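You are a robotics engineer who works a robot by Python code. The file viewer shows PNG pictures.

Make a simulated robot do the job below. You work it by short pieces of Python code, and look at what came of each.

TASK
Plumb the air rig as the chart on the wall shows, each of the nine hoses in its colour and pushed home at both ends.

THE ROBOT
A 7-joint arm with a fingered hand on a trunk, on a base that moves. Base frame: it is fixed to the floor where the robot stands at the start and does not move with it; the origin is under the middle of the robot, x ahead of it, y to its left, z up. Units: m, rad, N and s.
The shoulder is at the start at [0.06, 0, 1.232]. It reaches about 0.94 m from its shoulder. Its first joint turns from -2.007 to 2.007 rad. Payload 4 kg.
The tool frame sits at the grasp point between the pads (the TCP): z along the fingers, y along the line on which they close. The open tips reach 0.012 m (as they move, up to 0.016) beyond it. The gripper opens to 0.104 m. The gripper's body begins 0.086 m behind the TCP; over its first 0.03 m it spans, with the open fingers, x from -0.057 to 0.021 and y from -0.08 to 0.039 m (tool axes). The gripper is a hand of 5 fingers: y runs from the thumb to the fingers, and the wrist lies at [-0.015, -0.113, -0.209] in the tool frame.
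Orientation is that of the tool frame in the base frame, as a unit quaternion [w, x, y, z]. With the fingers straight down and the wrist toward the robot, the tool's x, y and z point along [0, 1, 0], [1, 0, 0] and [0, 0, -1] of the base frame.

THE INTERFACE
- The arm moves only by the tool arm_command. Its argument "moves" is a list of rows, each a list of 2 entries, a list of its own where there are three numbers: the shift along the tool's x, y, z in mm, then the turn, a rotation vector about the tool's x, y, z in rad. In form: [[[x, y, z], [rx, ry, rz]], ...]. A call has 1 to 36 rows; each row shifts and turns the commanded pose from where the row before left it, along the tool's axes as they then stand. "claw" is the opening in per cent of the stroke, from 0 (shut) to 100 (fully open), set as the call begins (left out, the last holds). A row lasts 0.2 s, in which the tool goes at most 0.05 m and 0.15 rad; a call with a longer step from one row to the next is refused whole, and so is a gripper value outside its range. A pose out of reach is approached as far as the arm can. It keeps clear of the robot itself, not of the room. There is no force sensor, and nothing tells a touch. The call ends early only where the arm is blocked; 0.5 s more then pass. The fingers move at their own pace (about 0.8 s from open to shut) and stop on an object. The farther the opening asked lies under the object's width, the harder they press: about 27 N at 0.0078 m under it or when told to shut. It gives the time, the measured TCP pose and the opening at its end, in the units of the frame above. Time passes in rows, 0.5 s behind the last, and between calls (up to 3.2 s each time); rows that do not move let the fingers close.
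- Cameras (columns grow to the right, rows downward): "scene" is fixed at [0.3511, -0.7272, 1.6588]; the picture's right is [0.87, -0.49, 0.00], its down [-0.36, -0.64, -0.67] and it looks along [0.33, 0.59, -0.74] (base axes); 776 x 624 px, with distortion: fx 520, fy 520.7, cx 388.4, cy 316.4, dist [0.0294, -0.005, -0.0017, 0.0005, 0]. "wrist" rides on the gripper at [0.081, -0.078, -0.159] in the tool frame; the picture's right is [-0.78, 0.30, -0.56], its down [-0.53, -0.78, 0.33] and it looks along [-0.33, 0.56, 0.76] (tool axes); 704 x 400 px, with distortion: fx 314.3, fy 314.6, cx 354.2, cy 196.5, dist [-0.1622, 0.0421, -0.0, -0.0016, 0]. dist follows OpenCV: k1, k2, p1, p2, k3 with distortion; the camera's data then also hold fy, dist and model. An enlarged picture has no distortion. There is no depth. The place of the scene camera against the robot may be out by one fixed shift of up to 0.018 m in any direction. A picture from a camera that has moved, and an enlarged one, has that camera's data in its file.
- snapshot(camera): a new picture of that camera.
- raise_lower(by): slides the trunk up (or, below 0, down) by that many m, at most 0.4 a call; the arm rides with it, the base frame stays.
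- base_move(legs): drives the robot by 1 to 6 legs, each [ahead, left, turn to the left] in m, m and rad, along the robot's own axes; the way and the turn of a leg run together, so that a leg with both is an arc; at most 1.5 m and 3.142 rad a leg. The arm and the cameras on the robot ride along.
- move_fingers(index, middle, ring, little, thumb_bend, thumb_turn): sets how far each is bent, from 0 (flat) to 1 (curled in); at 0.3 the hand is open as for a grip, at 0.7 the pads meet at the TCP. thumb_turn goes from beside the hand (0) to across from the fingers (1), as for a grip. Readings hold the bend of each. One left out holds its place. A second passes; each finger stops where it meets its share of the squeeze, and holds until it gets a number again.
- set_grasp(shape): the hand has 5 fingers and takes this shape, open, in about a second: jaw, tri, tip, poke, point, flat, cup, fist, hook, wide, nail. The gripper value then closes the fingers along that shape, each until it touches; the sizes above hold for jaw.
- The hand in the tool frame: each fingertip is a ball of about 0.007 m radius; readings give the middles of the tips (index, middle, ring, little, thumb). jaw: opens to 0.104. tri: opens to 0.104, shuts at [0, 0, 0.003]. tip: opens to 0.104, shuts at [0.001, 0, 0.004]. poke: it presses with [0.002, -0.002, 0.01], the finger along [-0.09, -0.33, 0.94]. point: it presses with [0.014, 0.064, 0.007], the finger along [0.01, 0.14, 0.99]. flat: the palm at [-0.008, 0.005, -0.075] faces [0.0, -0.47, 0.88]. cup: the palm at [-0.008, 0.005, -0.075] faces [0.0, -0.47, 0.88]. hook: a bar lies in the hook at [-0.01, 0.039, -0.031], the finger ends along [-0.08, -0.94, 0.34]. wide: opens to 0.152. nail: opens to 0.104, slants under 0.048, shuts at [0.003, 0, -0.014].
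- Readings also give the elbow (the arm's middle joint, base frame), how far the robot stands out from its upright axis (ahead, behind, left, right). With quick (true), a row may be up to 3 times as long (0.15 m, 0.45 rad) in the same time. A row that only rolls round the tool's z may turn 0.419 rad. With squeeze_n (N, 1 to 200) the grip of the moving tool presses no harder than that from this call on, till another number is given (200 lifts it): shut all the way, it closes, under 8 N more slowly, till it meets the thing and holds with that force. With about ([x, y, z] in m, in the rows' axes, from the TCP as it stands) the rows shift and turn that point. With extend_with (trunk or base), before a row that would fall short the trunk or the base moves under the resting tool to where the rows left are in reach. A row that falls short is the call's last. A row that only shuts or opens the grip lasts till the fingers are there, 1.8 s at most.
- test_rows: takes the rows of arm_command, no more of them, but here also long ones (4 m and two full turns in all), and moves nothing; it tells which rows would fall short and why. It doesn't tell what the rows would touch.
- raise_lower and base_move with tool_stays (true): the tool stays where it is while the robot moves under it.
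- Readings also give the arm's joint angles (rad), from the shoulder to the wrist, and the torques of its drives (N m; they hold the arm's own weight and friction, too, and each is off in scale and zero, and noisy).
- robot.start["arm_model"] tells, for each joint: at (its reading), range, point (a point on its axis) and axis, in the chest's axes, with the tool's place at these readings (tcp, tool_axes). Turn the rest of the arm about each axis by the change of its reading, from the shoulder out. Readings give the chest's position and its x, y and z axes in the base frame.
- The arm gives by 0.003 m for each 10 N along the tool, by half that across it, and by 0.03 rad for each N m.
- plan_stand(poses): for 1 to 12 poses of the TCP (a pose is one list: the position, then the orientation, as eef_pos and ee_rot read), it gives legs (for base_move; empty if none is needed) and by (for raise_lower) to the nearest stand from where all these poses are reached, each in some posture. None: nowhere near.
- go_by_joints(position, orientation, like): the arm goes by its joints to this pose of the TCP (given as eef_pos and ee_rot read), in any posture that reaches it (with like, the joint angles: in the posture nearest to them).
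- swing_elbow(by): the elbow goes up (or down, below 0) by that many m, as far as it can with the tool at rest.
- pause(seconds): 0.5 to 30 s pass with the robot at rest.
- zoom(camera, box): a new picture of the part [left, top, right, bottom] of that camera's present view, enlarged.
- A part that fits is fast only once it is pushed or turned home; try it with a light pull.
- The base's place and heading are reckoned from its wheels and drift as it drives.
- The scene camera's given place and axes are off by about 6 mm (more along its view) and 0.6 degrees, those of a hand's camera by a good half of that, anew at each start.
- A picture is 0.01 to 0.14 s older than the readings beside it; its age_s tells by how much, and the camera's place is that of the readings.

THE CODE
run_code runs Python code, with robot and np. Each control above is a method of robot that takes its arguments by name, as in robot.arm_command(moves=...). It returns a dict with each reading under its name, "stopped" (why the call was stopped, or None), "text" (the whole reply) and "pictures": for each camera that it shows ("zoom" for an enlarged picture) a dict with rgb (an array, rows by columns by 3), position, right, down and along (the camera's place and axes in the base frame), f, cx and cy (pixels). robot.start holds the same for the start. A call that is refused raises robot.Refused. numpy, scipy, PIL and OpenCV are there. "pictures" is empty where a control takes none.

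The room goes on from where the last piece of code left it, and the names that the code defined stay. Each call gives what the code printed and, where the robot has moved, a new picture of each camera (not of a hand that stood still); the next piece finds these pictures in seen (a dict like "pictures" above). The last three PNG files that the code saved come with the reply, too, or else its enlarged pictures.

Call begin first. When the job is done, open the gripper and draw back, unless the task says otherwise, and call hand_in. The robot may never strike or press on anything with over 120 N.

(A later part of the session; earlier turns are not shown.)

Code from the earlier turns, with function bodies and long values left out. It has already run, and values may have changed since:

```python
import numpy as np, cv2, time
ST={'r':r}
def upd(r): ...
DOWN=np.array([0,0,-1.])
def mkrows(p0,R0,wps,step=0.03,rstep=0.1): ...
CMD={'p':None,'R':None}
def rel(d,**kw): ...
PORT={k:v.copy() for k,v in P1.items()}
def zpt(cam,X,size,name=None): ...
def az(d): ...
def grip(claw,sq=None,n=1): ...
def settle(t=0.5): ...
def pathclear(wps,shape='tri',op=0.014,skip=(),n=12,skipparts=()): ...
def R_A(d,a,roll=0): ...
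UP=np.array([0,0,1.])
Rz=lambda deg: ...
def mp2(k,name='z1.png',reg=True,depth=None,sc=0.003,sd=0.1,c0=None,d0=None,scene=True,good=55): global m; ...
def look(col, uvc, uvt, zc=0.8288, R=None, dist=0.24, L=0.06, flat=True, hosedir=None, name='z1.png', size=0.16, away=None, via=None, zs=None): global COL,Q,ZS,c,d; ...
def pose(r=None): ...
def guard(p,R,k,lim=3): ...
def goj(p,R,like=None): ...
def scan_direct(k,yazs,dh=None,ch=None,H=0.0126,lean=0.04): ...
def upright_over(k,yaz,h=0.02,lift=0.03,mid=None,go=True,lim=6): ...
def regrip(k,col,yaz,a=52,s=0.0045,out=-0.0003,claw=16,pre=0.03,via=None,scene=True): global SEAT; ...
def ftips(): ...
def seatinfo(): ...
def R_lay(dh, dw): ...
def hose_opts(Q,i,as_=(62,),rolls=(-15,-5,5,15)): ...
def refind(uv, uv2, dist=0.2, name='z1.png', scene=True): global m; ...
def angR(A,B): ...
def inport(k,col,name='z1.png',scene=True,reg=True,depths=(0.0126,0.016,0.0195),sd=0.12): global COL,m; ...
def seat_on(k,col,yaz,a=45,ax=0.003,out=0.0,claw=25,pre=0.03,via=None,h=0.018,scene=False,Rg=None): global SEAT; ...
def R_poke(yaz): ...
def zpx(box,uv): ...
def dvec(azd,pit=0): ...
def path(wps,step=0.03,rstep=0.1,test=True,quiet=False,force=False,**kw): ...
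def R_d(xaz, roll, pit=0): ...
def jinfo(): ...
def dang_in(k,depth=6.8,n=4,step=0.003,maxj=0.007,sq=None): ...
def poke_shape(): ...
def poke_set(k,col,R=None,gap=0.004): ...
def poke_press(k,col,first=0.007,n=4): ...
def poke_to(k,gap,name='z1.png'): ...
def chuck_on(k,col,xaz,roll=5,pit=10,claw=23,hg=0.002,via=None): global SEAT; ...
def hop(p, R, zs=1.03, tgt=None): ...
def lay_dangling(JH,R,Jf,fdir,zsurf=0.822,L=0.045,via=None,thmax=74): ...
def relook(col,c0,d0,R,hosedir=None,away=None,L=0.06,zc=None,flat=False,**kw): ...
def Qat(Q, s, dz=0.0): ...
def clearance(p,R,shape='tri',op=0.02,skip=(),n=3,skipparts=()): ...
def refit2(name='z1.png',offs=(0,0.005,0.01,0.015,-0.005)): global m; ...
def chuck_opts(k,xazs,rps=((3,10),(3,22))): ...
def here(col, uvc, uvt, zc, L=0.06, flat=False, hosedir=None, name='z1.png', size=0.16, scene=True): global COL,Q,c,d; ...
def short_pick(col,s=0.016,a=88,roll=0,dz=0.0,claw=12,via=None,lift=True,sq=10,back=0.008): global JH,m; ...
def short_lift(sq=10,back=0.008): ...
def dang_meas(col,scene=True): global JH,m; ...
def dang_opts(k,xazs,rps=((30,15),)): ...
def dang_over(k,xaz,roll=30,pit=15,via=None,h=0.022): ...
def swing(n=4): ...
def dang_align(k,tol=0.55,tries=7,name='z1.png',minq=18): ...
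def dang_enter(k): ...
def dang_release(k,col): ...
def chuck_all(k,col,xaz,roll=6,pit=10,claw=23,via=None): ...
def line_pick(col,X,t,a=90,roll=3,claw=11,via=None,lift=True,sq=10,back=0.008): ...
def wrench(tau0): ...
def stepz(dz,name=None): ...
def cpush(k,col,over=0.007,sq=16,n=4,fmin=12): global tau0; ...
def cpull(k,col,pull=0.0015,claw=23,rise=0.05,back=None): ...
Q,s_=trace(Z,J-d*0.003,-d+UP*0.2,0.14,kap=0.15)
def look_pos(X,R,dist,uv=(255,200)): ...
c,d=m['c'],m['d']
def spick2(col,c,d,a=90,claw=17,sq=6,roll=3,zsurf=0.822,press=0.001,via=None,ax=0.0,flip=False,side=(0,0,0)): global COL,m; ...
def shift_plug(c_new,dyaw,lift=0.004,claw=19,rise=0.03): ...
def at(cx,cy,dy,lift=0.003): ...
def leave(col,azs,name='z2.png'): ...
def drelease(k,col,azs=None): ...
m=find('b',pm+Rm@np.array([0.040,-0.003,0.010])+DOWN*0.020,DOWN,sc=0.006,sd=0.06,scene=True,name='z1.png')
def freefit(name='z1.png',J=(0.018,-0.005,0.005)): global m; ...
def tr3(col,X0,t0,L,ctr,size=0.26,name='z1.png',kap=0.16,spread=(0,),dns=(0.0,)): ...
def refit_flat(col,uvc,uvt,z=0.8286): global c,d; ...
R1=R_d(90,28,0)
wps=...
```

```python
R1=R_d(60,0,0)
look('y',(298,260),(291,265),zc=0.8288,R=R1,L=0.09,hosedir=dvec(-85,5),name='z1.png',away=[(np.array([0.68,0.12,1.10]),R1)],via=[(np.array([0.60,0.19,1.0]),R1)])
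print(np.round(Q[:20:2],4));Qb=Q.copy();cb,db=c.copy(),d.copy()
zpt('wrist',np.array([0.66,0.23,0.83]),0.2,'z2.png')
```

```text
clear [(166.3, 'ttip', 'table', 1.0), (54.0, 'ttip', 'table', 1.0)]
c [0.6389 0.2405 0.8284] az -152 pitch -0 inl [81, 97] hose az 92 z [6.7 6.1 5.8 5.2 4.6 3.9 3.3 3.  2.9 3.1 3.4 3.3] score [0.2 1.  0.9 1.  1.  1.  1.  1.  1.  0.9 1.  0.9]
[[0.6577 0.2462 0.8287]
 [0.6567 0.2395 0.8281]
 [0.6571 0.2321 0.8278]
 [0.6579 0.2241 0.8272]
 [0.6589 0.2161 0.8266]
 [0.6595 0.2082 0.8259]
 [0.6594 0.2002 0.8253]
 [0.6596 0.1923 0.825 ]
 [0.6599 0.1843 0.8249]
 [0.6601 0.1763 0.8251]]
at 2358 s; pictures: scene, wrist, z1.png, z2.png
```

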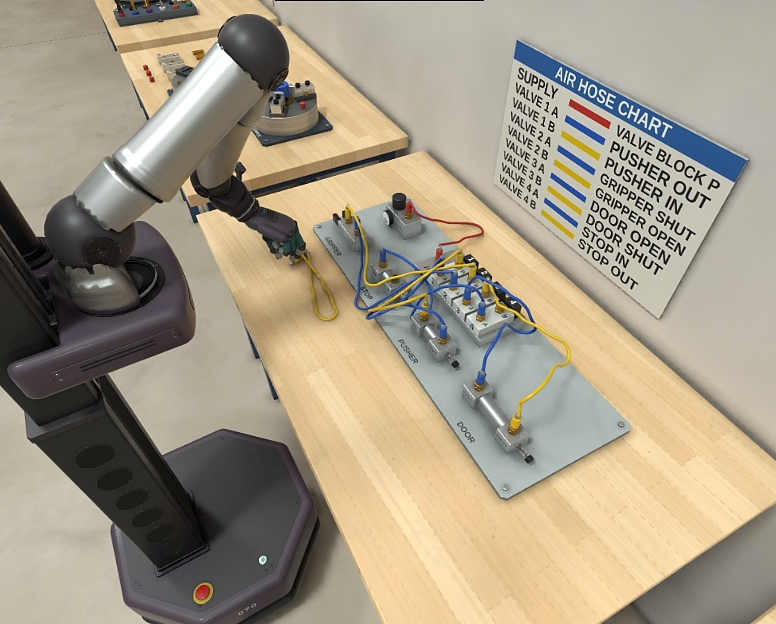

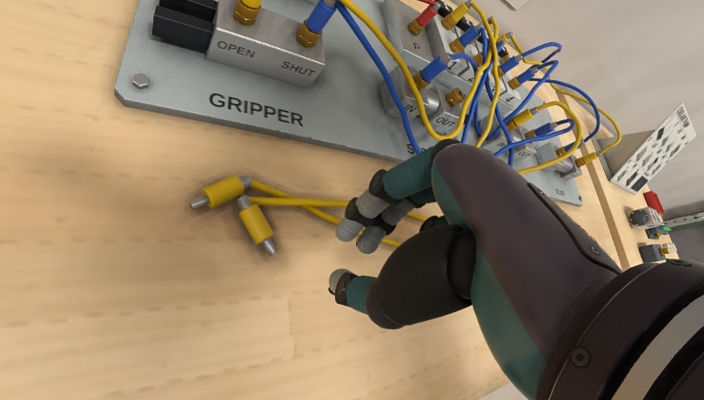

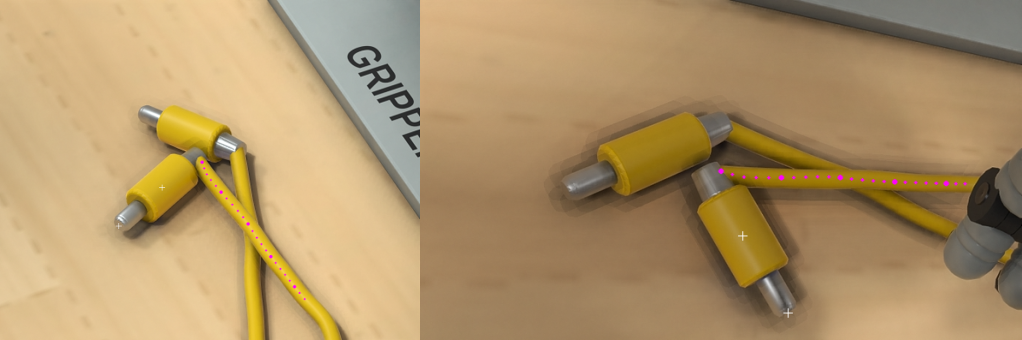

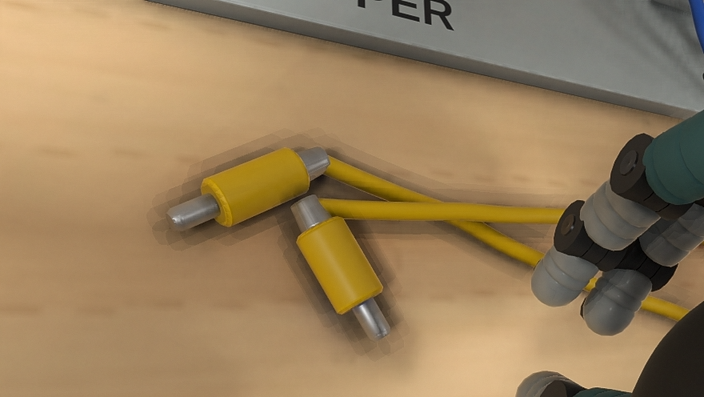

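```python
print(np.round(ST['r']['joint angles'],2))
Rg=R_A(db*[1,1,0],90,3)
wps=[(CMD['p']+UP*0.06,None),(np.array([0.63,0.23,0.95]),R_d(130,0,0)),(np.array([0.637,0.24,0.92]),Rg)]
rows,_,_=mkrows(CMD['p'],CMD['R'],wps+[(np.array([0.637,0.24,0.835]),Rg),(np.array([0.56,0.22,0.93]),Rg),(np.array([0.53,0.19,0.835]),Rz(-20)@Rg)],0.04,0.14);print(len(rows),robot.test_rows(moves=rows[:36])['text'].split('\n')[0])
path(wps,rstep=0.14,quiet=True,claw=17);settle()
print(np.round(ST['r']['joint angles'],2))
```

```text
[-0.08  1.01  0.78  2.19  1.3  -1.22 -0.4 ]
31 every row is in reach
at [0.6391 0.2366 0.9169] err mm [ 2.1 -3.4 -3.1] rad [-0.002 -0.004  0.003] open 0.0152
[ 0.22  0.95  0.68  1.78  0.05  0.69 -1.85]
at 2363 s; pictures: scene, wrist
```

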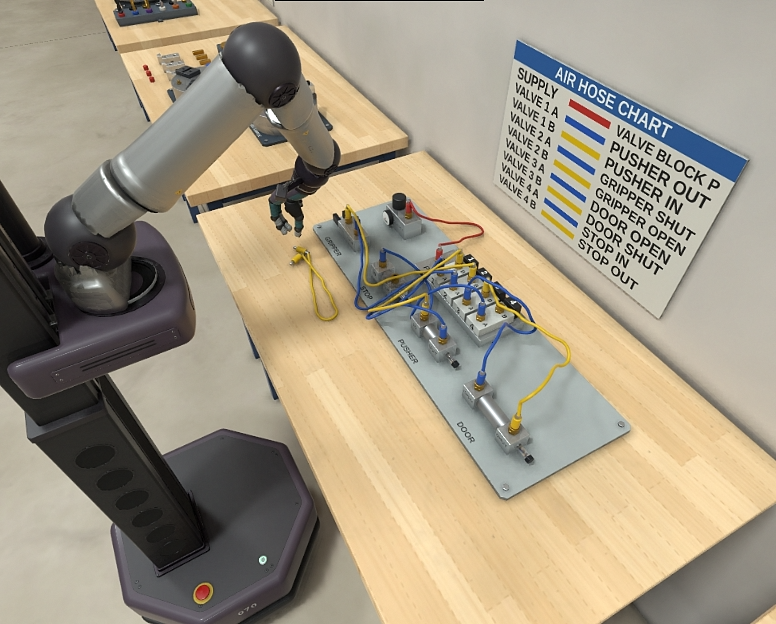

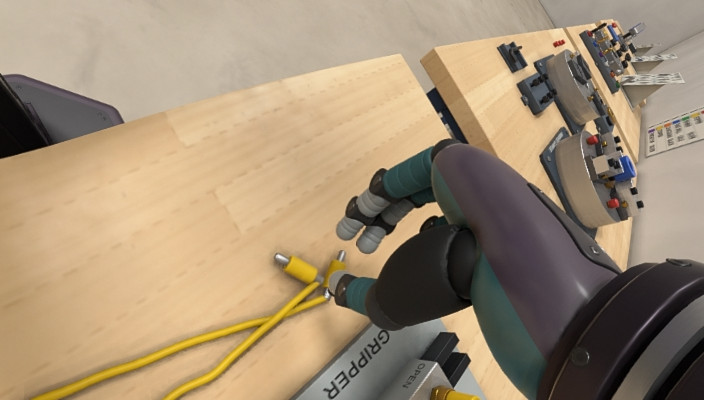

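```python
c,d=cb.copy(),db.copy()
spick2('y',c,d,a=90,claw=17,sq=6,ax=0.002)
zpt('wrist',c,0.12,'z1.png')
p0=CMD['p'].copy()
path([(p0+UP*0.015+[-0.004,-0.002,0],None,0.004),(p0+UP*0.06+[-0.02,-0.015,0],None,0.01)],test=False,quiet=True);settle();print(ftips())
zpt('scene',np.array([0.63,0.17,0.85]),0.35,'z2.png')
```

```text
clear [(43.9, 'itip', 'table', 1.0), (16.9, 'itip', 'table', 1.0), (-1.1, 'itip', 'table', 1.0)]
at [0.6375 0.2339 0.8486] err mm [ 0.4 -5.  -2.1] rad [-0.002 -0.004  0.003] open 0.0152
  t=2365.4 locate score 0.99 inl [90] shift [ 0.6 -0.8 -0.6] hand [-3.3  6.  20.6] a=90.7 dy=-0.01
at [0.6371 0.2385 0.8331] err mm [ 1.2 -4.7 -1.4] rad [-0.003 -0.002  0.001] open 0.0152
  open 0.0082 [[8.8, 11.1, 5.2], [-8.8, 11.8, 3.6], [0.1, -13.7, 3.0]]
at [0.6151 0.2239 0.8935] err mm [-0.8 -4.4 -1. ] rad [-0.002 -0.004  0.001] open 0.0081
[[8.8, 11.1, 5.2], [-8.8, 11.8, 3.6], [0.1, -13.7, 3.0]]
at 2370 s; pictures: scene, wrist, z1.png, z2.png
```

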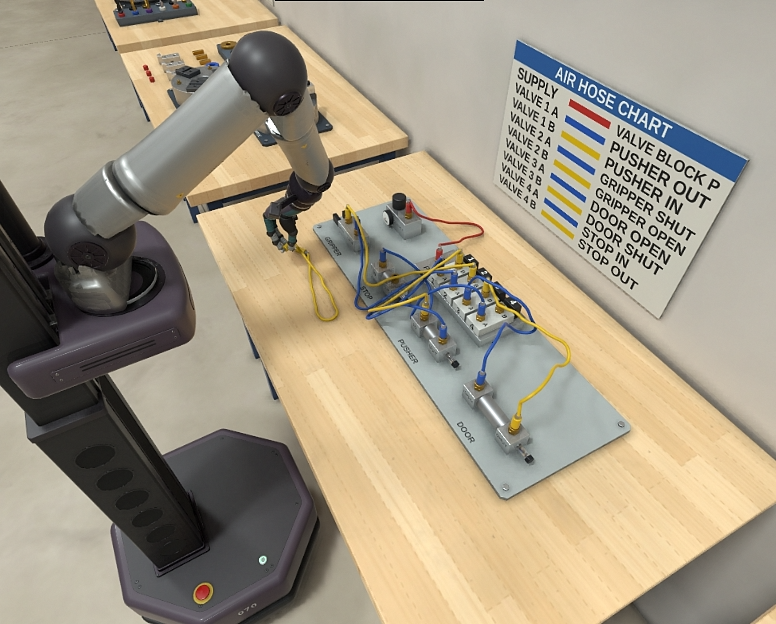

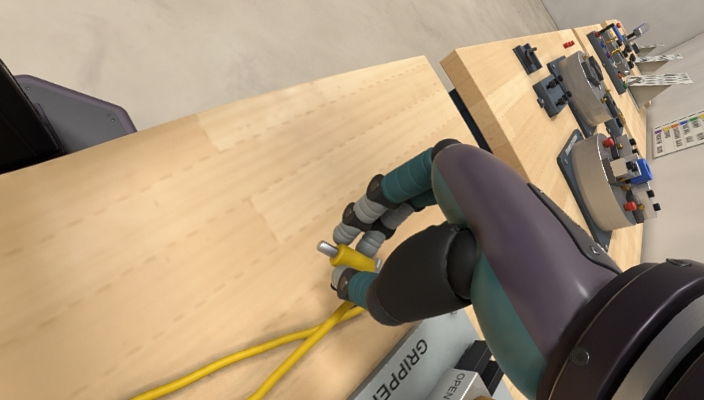

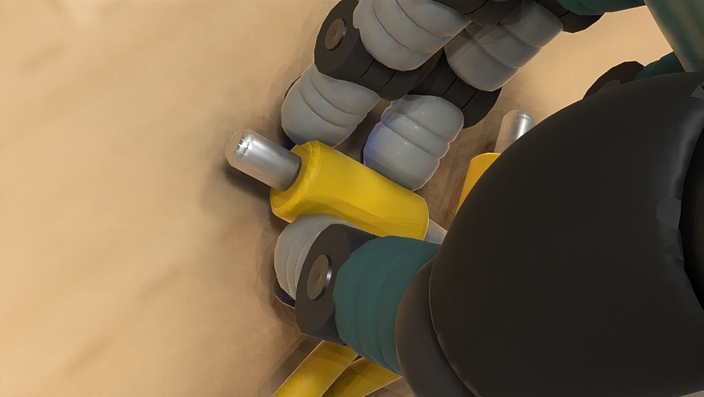

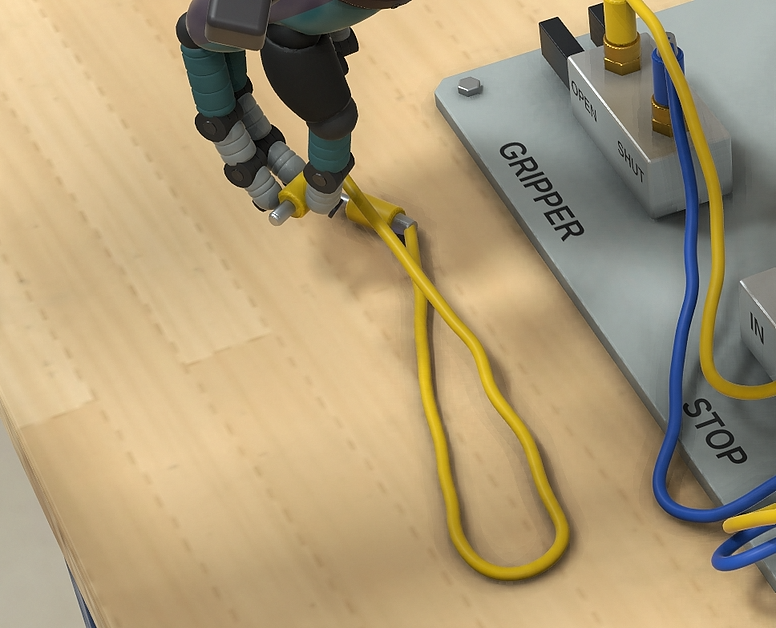

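```python
R0=CMD['R'].copy()
path([(np.array([0.61,0.18,0.99]),Rz(-10)@R0),(np.array([0.55,0.16,0.96]),Rz(-25)@R0),(np.array([0.52,0.185,0.87]),Rz(-33)@R0)],step=0.015,rstep=0.07,quiet=True);settle();print(ftips())
zpt('scene',np.array([0.60,0.15,0.85]),0.35,'z2.png')
```

```text
at [0.5197 0.1812 0.868 ] err mm [-0.3 -3.8 -2. ] rad [ 0.    -0.004  0.004] open 0.0077
[[8.8, 11.1, 5.2], [-8.6, 13.1, 3.7], [0.1, -13.7, 3.0]]
at 2376 s; pictures: scene, wrist, z2.png
```

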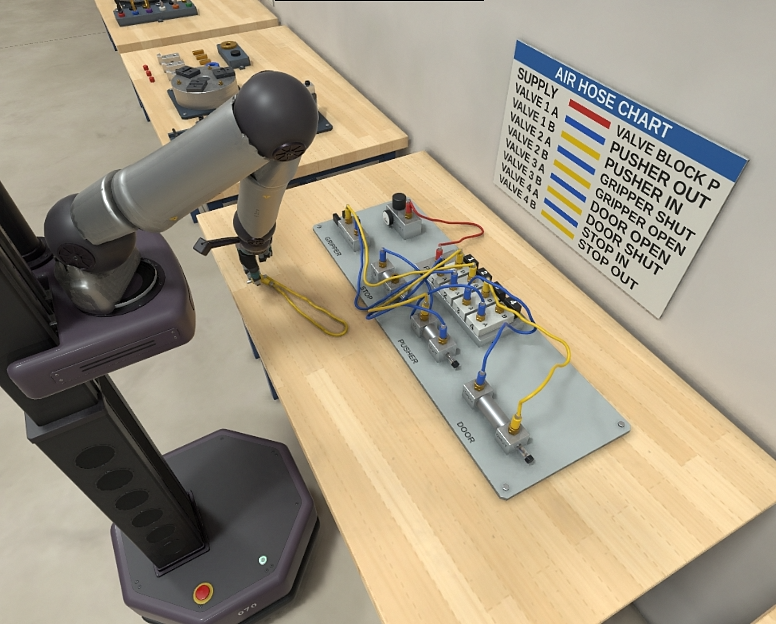

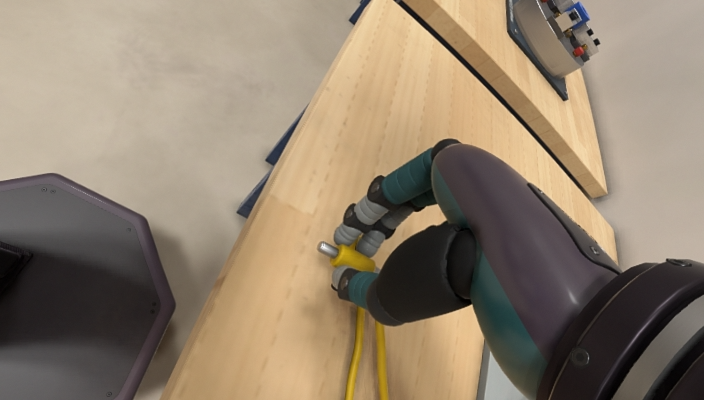

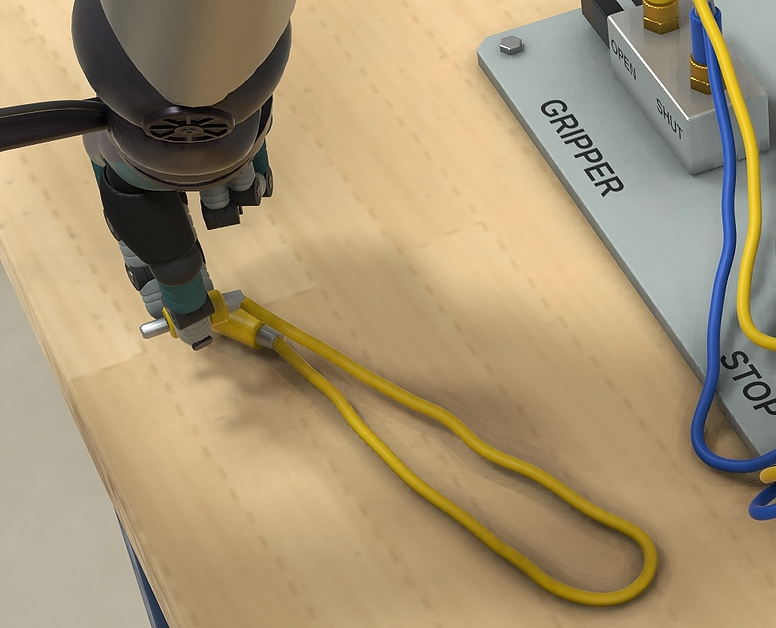

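```python
R2=Rz(-45)@R0
path([(np.array([0.555,0.20,0.85]),R2,0.008),(np.array([0.58,0.21,0.838]),R2,0.008),(np.array([0.61,0.22,0.837]),R2,0.008)],rstep=0.07,quiet=True);settle();print(ftips())
zpt('scene',np.array([0.60,0.15,0.85]),0.3,'z2.png')
```

```text
[[9.5, 11.7, 3.8], [-7.5, 11.7, 5.2], [-0.2, -13.8, 3.2]]
at 2379 s; pictures: scene, wrist, z2.png
```

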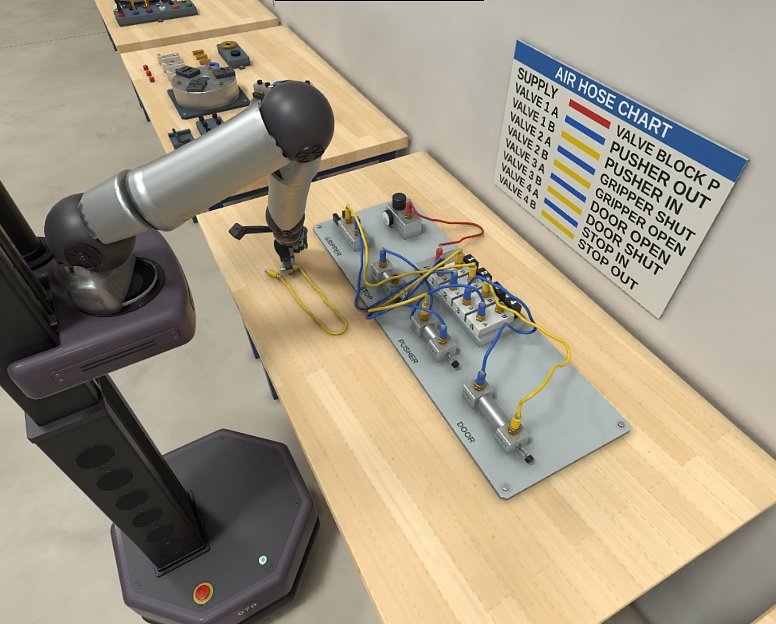

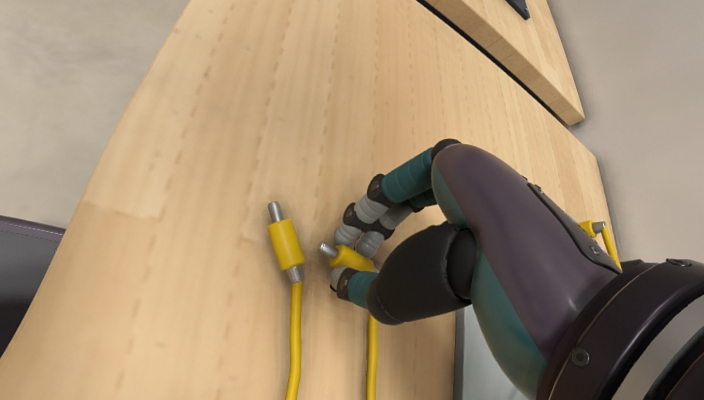

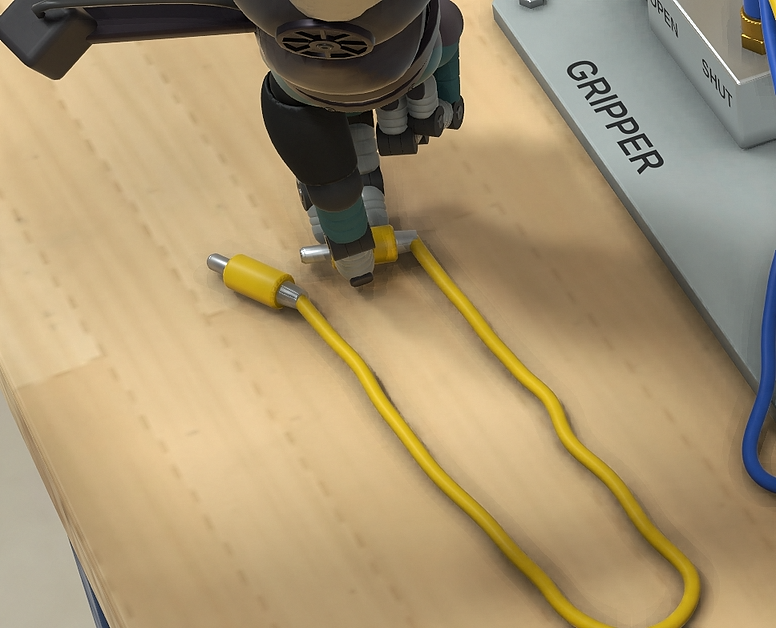

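```python
rel(DOWN*0.002,test=False,quiet=True);grip(19);rel(UP*0.04,step=0.008,test=False,quiet=True)
path([(np.array([0.56,0.24,0.91]),R_d(100,0,0))],rstep=0.14,quiet=True,claw=14);settle()
```

```text
at [0.6106 0.2151 0.875 ] err mm [ 0.6 -4.9 -0. ] rad [-0.004  0.001 -0.002] open 0.0202
at [0.5613 0.2348 0.9078] err mm [ 1.3 -5.2 -2.2] rad [ 0.001 -0.008 -0.001] open 0.0162
at 2385 s; pictures: scene, wrist
```

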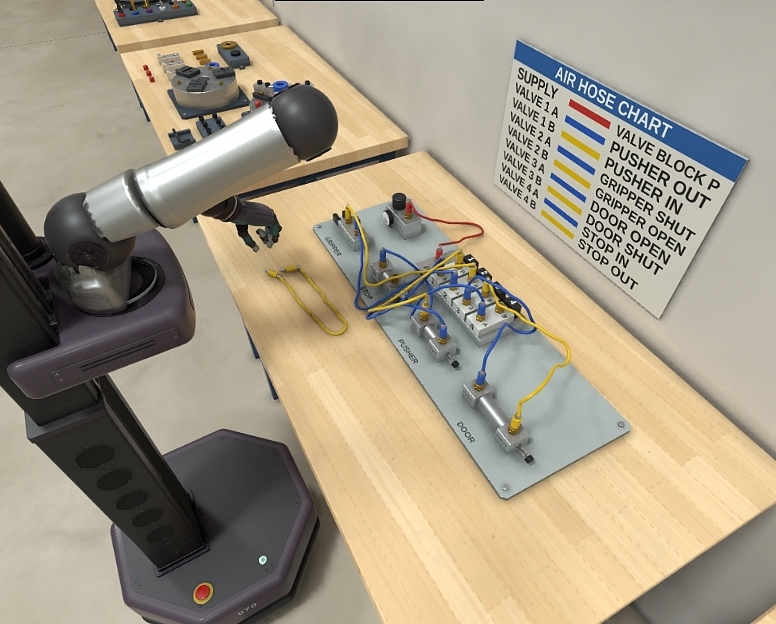

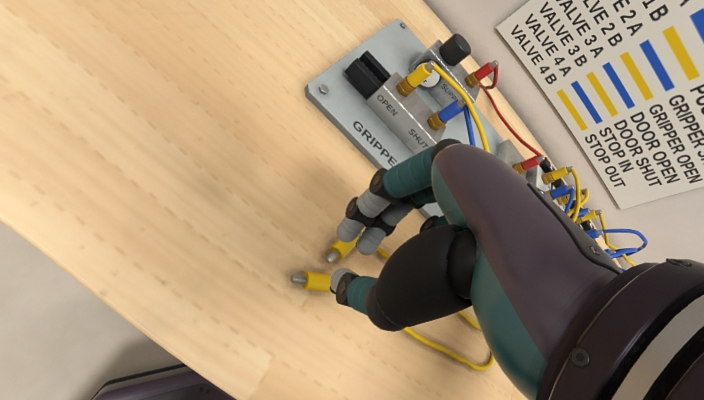

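```python
look('y',(291,270),(282,272),zc=0.8288,R=R_d(92,0,0),L=0.06,hosedir=dvec(-88,0),name='z2.png')
print(np.round(Q[:8],4),np.round(ST['r']['joint angles'],2))
A=Q[:7];t=A[0]-A[-1];t[2]=0;t/=np.linalg.norm(t);X=Qat(Q,0.0183)[3].copy();X[2]=0.8292;print(X,az(t))
line_pick('y',X,t,a=90,roll=3,claw=11,lift=False)
```

```text
clear [(54.0, 'ttip', 'table', 1.0)]
at [0.607  0.1372 0.8844] err mm [ 2.2 -5.8 -3.3] rad [-0.003 -0.006  0.001] open 0.0182
c [0.6129 0.214  0.8282] az 166 pitch 0 inl [87, 96] hose az 96 z [4.9 4.3 3.3 2.5 2.3 2.4 2.7 3.1] score [0.5 0.8 0.8 0.8 0.7 0.8 0.9 0.9]
[[0.6328 0.205  0.8269]
 [0.6331 0.202  0.8267]
 [0.6335 0.1987 0.8263]
 [0.6339 0.195  0.8258]
 [0.6343 0.191  0.8253]
 [0.6348 0.1869 0.8248]
 [0.6352 0.1828 0.8245]
 [0.6356 0.1788 0.8244]] [ 0.54  1.18  0.94  2.41  0.66 -1.14 -0.97]
[0.6343 0.1907 0.8292] 96.10377539934757
 clear [(39.1, 'itip', 'table', 1.0), (15.1, 'itip', 'table', 1.0), (-0.8, 'itip', 'table', 1.0)]
at [0.6359 0.1855 0.847 ] err mm [ 1.3 -5.5 -1.8] rad [-0.004 -0.003 -0.002] open 0.0119
  t=2388.9 locate score 0.97 inl [90] shift [-0.2 -0.1 -0.5] hand [ 30.5 -20.   19.3] a=85.5 dy=-0.94
at [0.6343 0.1919 0.8328] err mm [ 2.7 -4.2 -2.3] rad [-0.004 -0.003 -0.002] open 0.0121
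  t=2390.4 locate score 0.97 inl [110] shift [ 0.2  0.2 -0.2] hand [ 25.4 -18.1   6.1] a=83.6 dy=-0.94
   e [0.3 0.  0.6]
   give [ 2.8 -4.3 -2.2] z 0.8328999999999998
at 2390 s; pictures: scene, wrist, z2.png, z1.png
```

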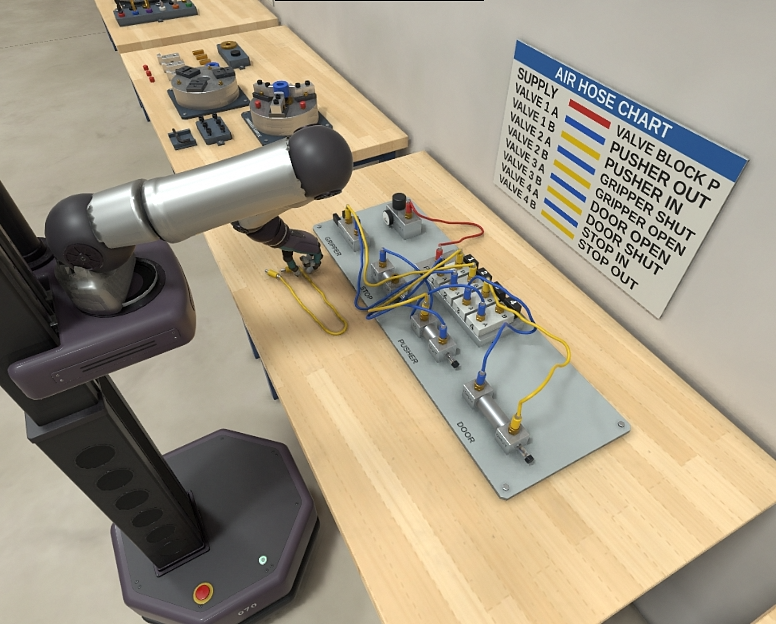

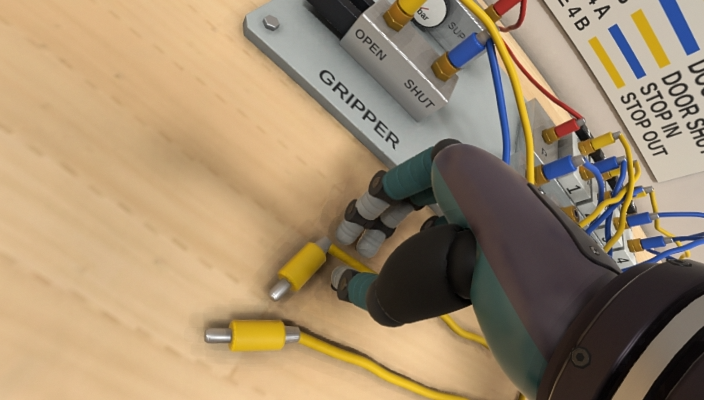

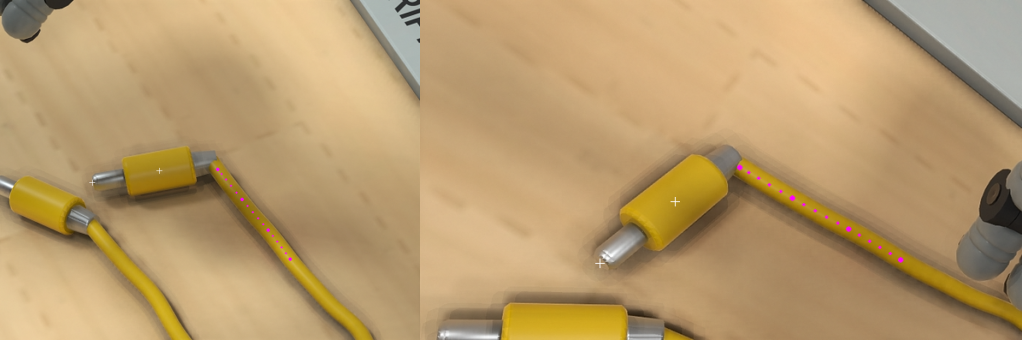

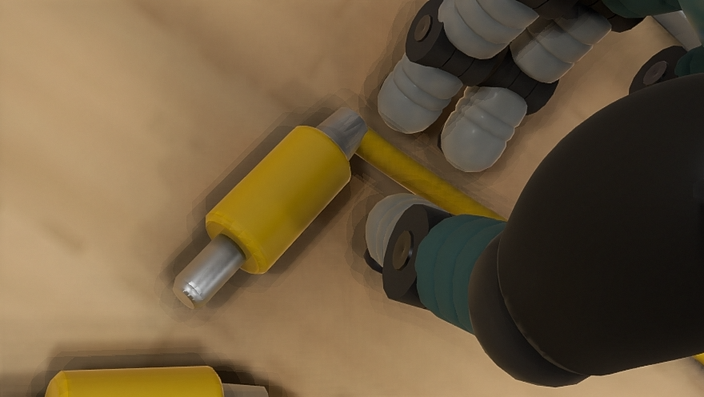

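```python
rel(DOWN*0.004,test=False,quiet=True);print(pose()[0],pose()[0]-CMD['p'])
short_lift(10,0.006)
JH=np.array([0.0185,-0.004,0.0085])
dang_opts('SO',(-10,0,10,25),rps=((28,15),))
```

```text
at [0.6347 0.1909 0.8314] err mm [ 3.1 -5.2  0.3] rad [-0.001 -0.006 -0.002] open 0.0123
[0.6347 0.1909 0.8314] [ 0.0031 -0.0052  0.0003]
[[10.6, 3.3, 3.6], [-7.6, 3.5, 5.3], [-0.2, -12.7, 4.6]]
at [0.6326 0.1855 0.892 ] err mm [ 0.4 -4.6 -1.1] rad [-0.003 -0.002  0.   ] open 0.0001
[[9.2, 2.8, 4.1], [-8.2, 4.9, 5.4], [0.3, -11.4, 5.1]]
28 15 -10 [(25.3, 'tdip', 'SItop')] (26, 'itip', 0.29) (5, 'itip', 0.29)
28 15 0 [(27.8, 'tpip', 'SItop')] (26, 'itip', 0.39) (4, 'itip', 0.39)
28 15 10 [(30.3, 'tpip', 'SItop')] (24, 'mtip', 0.49) (4, 'itip', 0.49)
28 15 25 [(37.0, 'tpip', 'SItop')] (21, 'mtip', 0.59) (1, 'mtip', 0.59)
at 2395 s; pictures: scene, wrist, z2.png
```

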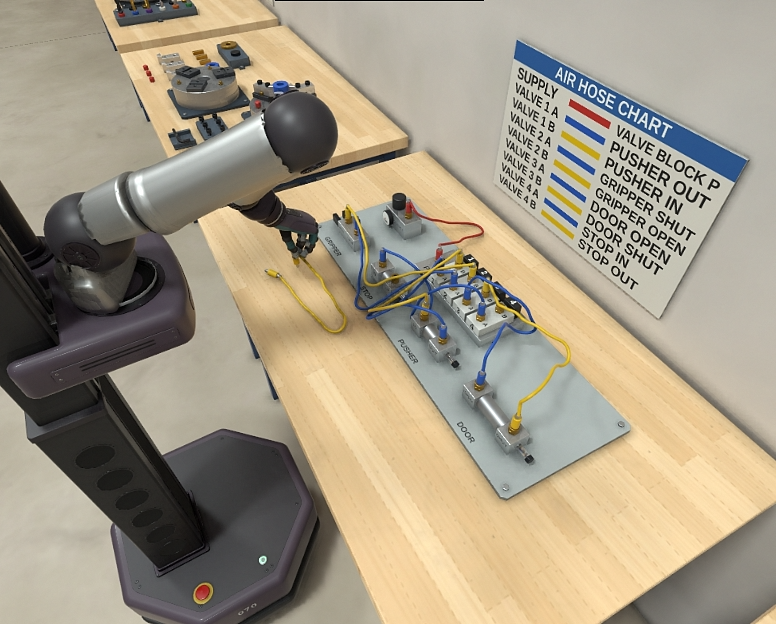

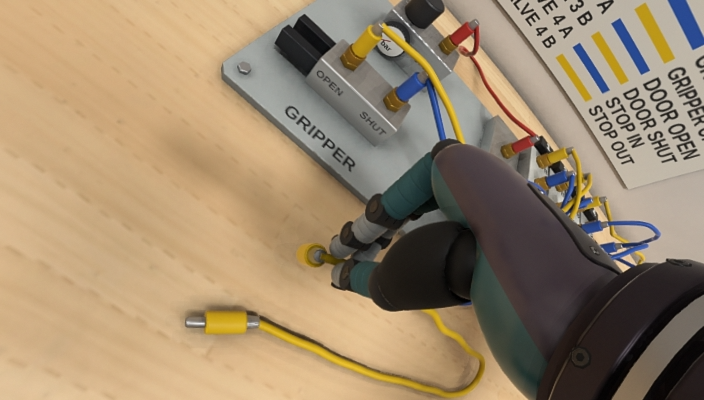

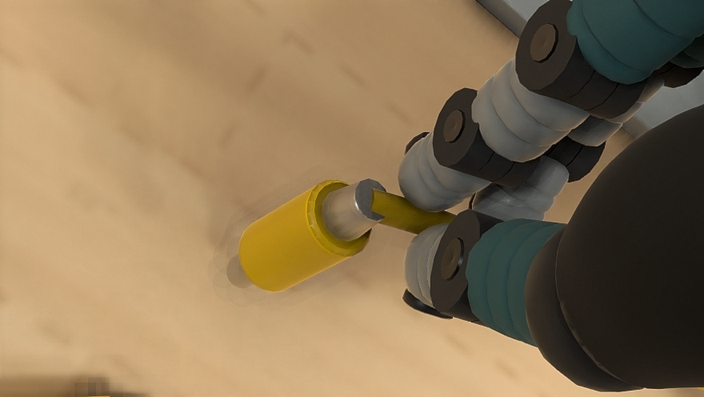

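```python
wps=[(np.array([0.64,0.20,1.05]),R_d(80,10,-10)),(np.array([0.66,0.21,1.2]),R_d(35,20,-22)),(np.array([0.70,0.14,1.13]),R_d(10,25,-5)),(np.array([0.755,0.035,1.02]),R_d(5,28,15))]
rows,_,_=mkrows(CMD['p'],CMD['R'],wps+[(np.array([0.77,0.015,0.93]),R_d(5,28,15))],0.04,0.14);print(len(rows),robot.test_rows(moves=rows[:36])['text'].split('\n')[0])
path(wps,step=0.016,rstep=0.06,quiet=True);settle(1.0)
print(ftips(),np.round(ST['r']['joint angles'],2))
zpt('scene',np.array([0.68,0.05,0.9]),0.42,'z2.png')
```

```text
23 every row is in reach
[[9.2, 2.8, 4.1], [-8.2, 4.9, 5.4], [-1.2, -10.3, 5.2]] [-0.11  0.97  0.44  1.46  1.9  -1.76 -0.85]
at 2411 s; pictures: scene, wrist, z2.png
```

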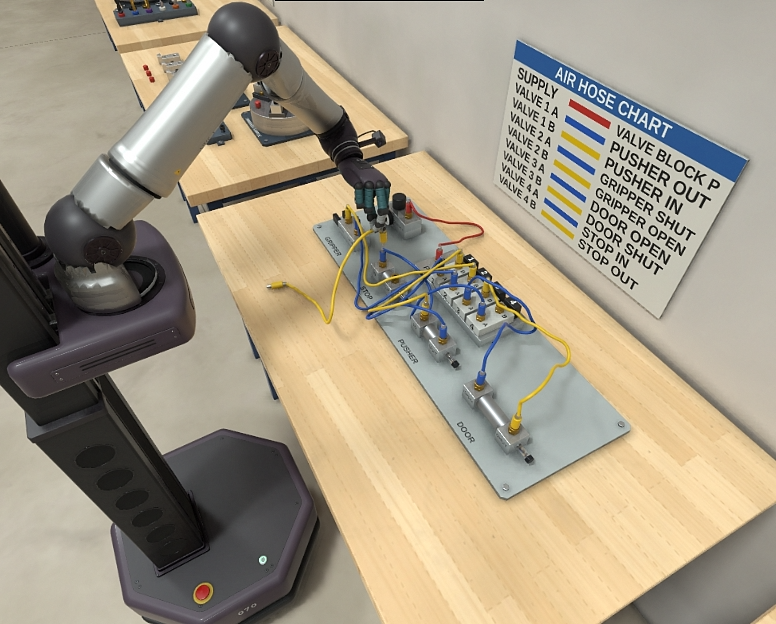

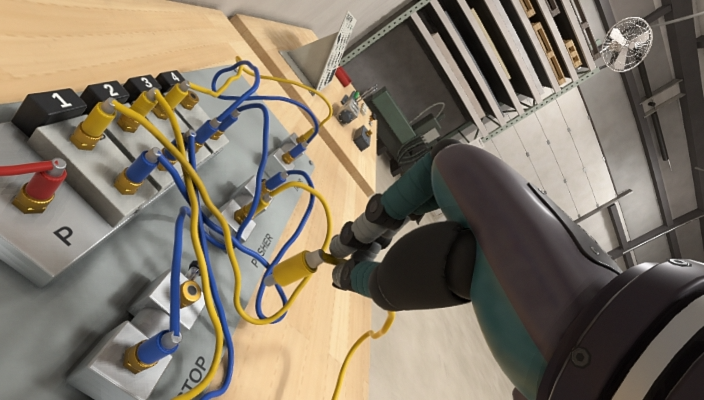

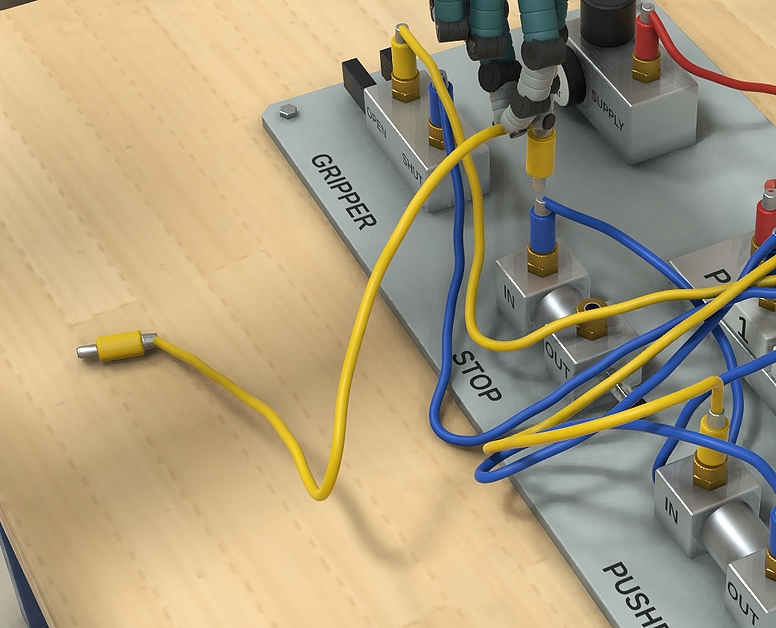

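```python
COL='y'
dang_over('SO',12,28,15)
upd(robot.pause(seconds=3));mp2('SO',c0=m['c'],d0=DOWN,sc=0.003,sd=0.06,good=45);jinfo()
if np.linalg.norm(m['d'][:2])<0.05 and min(m['q'])>30:
    ok=dang_align('SO');print(ok)
```

```text
clear [(76.8, 'ttip', 'SItop', 1.0), (55.6, 'tdip', 'SItop', 1.0)]
  t=2418.7 inl [57, 71] reg 4.4 [-0.1  0.4 -0.9] hand [ 22.5 -16.1  24.5] TIP [-1.1 -0.3 20.4] tilt [-0.3 -0.1] open 0.0001
   junction in hand [17.1 -6.4  6.4] [[9.2, 2.8, 4.1], [-8.2, 4.9, 5.4], [-1.2, -10.3, 5.2]]
  t=2422.2 inl [59, 89] reg 4.4 [-0.2  0.4 -0.9] hand [ 22.5 -15.9  24.4] TIP [-0.9 -0.4 20.6] tilt [-0.1 -0.2] open 0.0001
   junction in hand [17.1 -6.3  6.3] [[9.2, 2.8, 4.1], [-8.2, 4.9, 5.4], [-1.2, -10.3, 5.2]]
  t=2429.3 inl [60, 52] reg 3.5 [-0.4  0.   0.3] hand [ 22.7 -16.3  25.7] TIP [-0.9  0.6  4.8] tilt [ 0.  -0.3] open 0.0001
  t=2433.9 inl [56, 72] reg 3.2 [-0.5  0.1  0.2] hand [ 22.3 -15.8  24.9] TIP [-0.6  0.1  2.4] tilt [ 0.1 -0.1] open 0.0001
  t=2438.6 inl [54, 61] reg 3.2 [ 0.5 -0.1 -0.1] hand [ 22.  -15.4  25.9] TIP [ 0.7 -0.4  1.7] tilt [-0.1 -0.5] open 0.0001
  t=2443.3 inl [63, 64] reg 3.2 [-0.4 -0.3  1.2] hand [ 22.  -15.5  25.6] TIP [-0.2 -0.7  2.1] tilt [-0.1 -0.2] open 0.0001
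  t=2447.6 inl [58, 70] reg 3.2 [-0.4 -0.3  1.2] hand [ 22.1 -15.5  25.6] TIP [-0.2 -0.8  2.1] tilt [-0.1 -0.2] open 0.0001
  t=2452.2 inl [57, 71] reg 3.2 [-1.1  0.3 -0. ] hand [ 22.3 -15.7  25.1] TIP [-0.5 -0.1  2.3] tilt [ 0.1 -0.2] open 0.0001
True
at 2452 s; pictures: scene, wrist, z1.png
```

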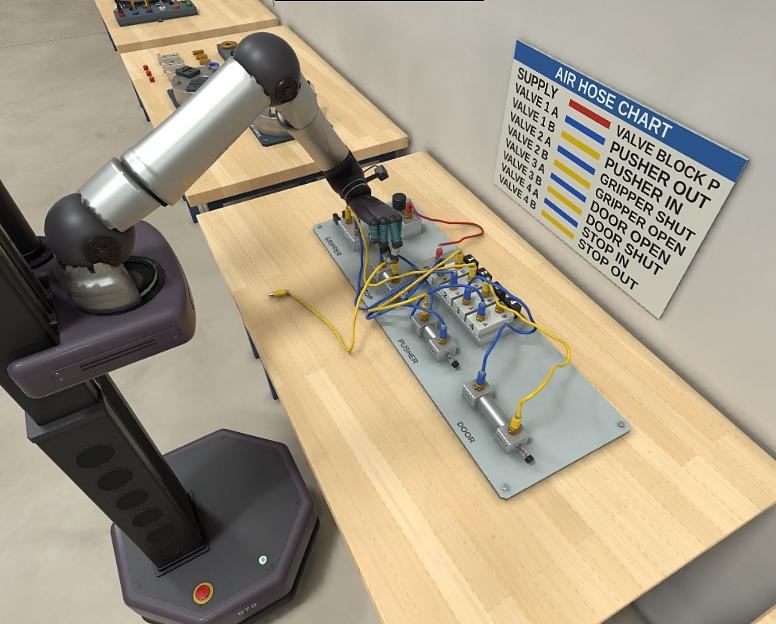

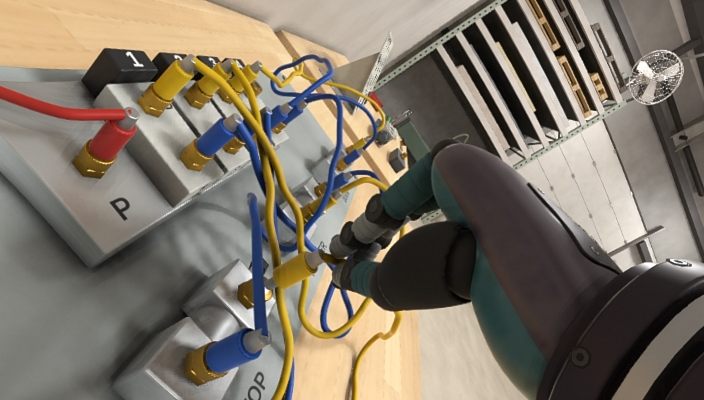

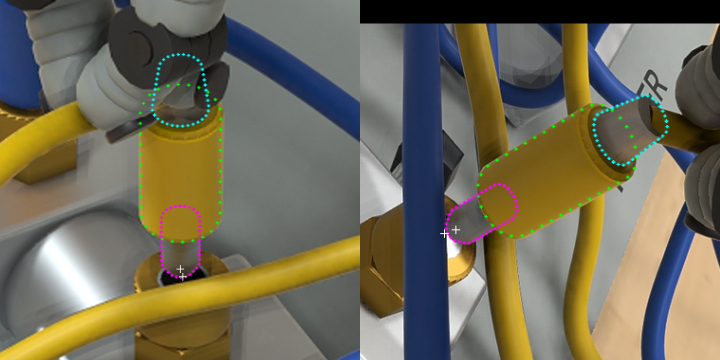

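```python
import inspect
ok=dang_enter('SO');print(ok)
```

```text
t=2453.9 inl [49, 68] reg 2.8 [-0.5 -0.3  1.4] hand [ 21.2 -14.3  24.9] TIP [-0.1 -0.2 -3.3] tilt [-1.3 -1.3] open 0.0001
   junction in hand [16.3 -4.9  6.6] [[9.2, 2.8, 4.1], [-8.2, 4.9, 5.4], [-1.2, -10.3, 5.2]]
  t=2454.9 inl [46, 58] reg 3.1 [-1.4 -0.2  1.7] hand [ 20.1 -13.6  26.3] TIP [-2.3 -3.6 -3.6] tilt [-1.8  0.6] open 0.0001
   junction in hand [15.3 -3.5  8.3] [[9.2, 2.8, 4.1], [-8.6, 4.8, 4.2], [-1.2, -10.3, 5.2]]
False
at 2455 s; pictures: scene, wrist, z1.png
```

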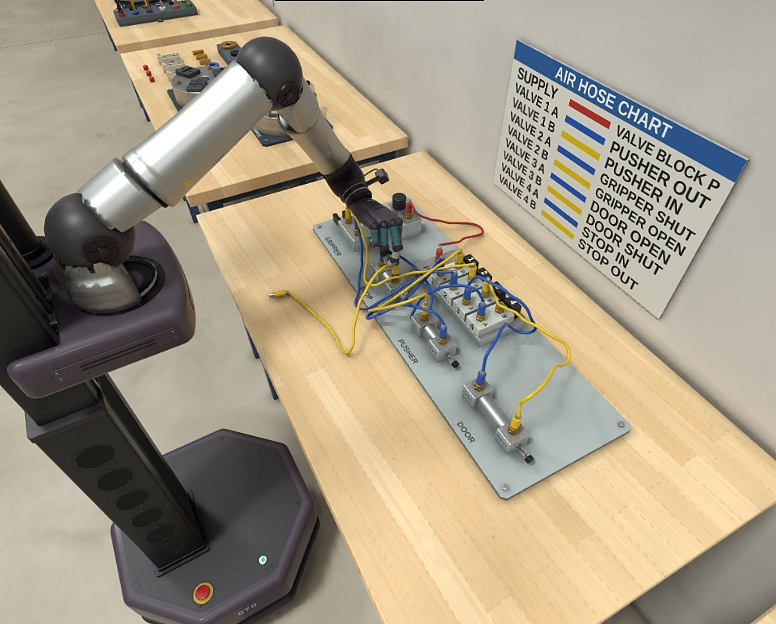

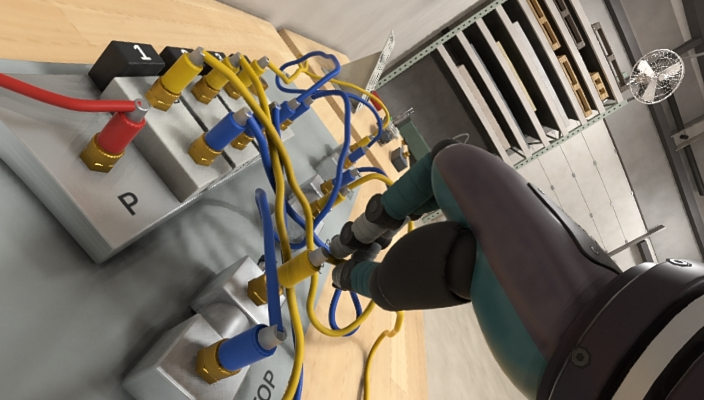

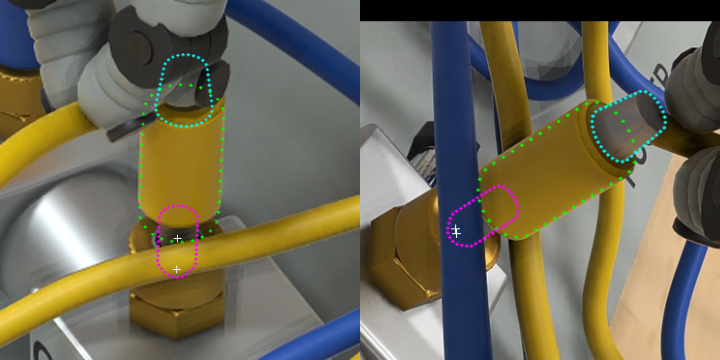

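```python
inport('SO','y','z1.png',depths=(0.024,0.021,0.018),sd=0.1)
```

```text
  t=2454.9 inl [45, 55] reg 3.0 [-1.4 -0.2  1.7] hand [ 20.9 -14.   24.1] H 23.1 tilt [0.7 5.3] open 0.0001
at 2455 s; pictures: z1.png
```

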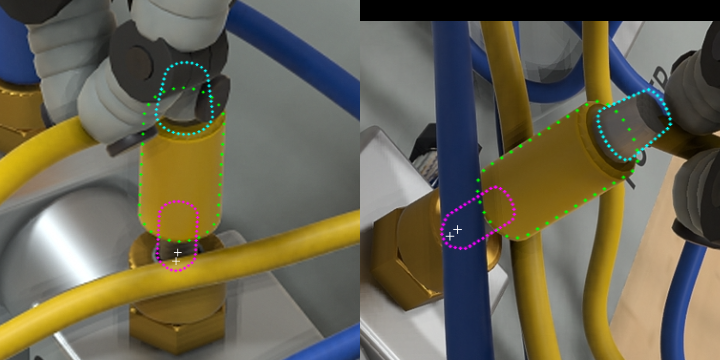

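```python
a=zpt('scene',PORT['SO']+UP*0.012,0.07,'z1.png');b=zpt('wrist',PORT['SO']+UP*0.012,0.07,'z2.png')
print(CMD['p'],pose()[0])
```

```text
[0.7734 0.013  0.9342] [0.7757 0.0104 0.9359]
at 2455 s; pictures: z1.png, z2.png
```

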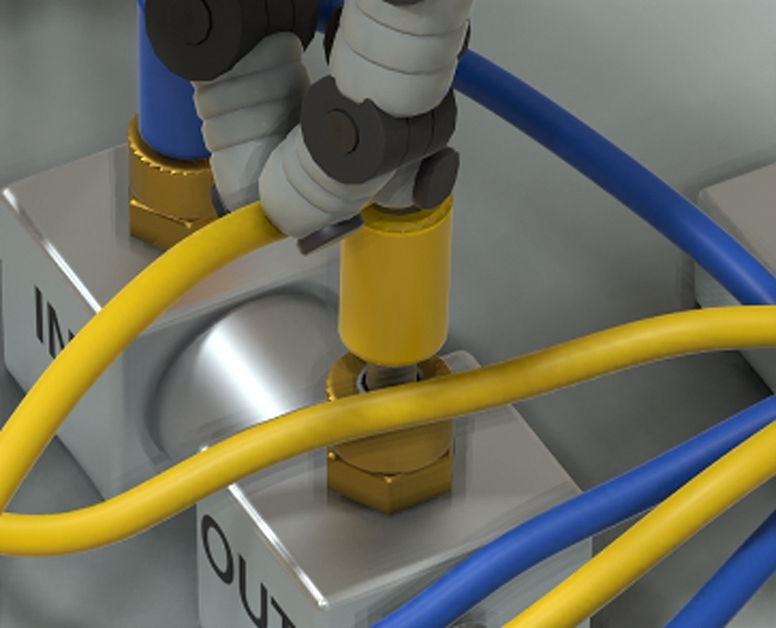

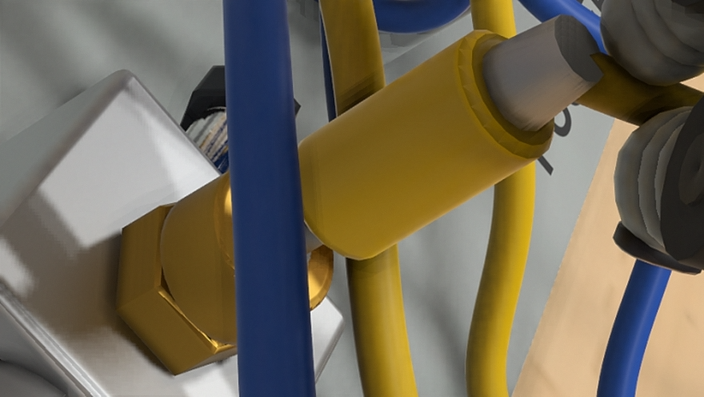

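```python
guard(CMD['p']+DOWN*0.003,CMD['R'],'SO',lim=2)
rel([0,0,-0.003],step=0.002,test=False,quiet=True);settle()
inport('SO','y','z1.png',depths=(0.024,0.021,0.018),sd=0.1);jinfo();print(CMD['p'],pose()[0],m['pt'])
a=zpt('scene',PORT['SO']+UP*0.012,0.07,'z2.png');b=zpt('wrist',PORT['SO']+UP*0.012,0.07,'z3.png')
```

```text
at [0.7746 0.0088 0.9347] err mm [ 1.2 -4.2  3.5] rad [-0.003 -0.005 -0.007] open 0.0001
  t=2456.1 inl [37, 52] reg 3.1 [-0.3 -0.6  2.1] hand [ 21.4 -13.9  24. ] H 21.1 tilt [2.7 5.7] open 0.0001
   junction in hand [14.6 -2.8  7.2] [[9.2, 2.8, 4.1], [-8.6, 4.8, 4.2], [-1.1, -11.5, 4.6]]
[0.7734 0.013  0.9312] [0.7742 0.0087 0.9342] [0.7735 0.0094 0.9358]
at 2456 s; pictures: scene, wrist, z1.png, z2.png, z3.png
```

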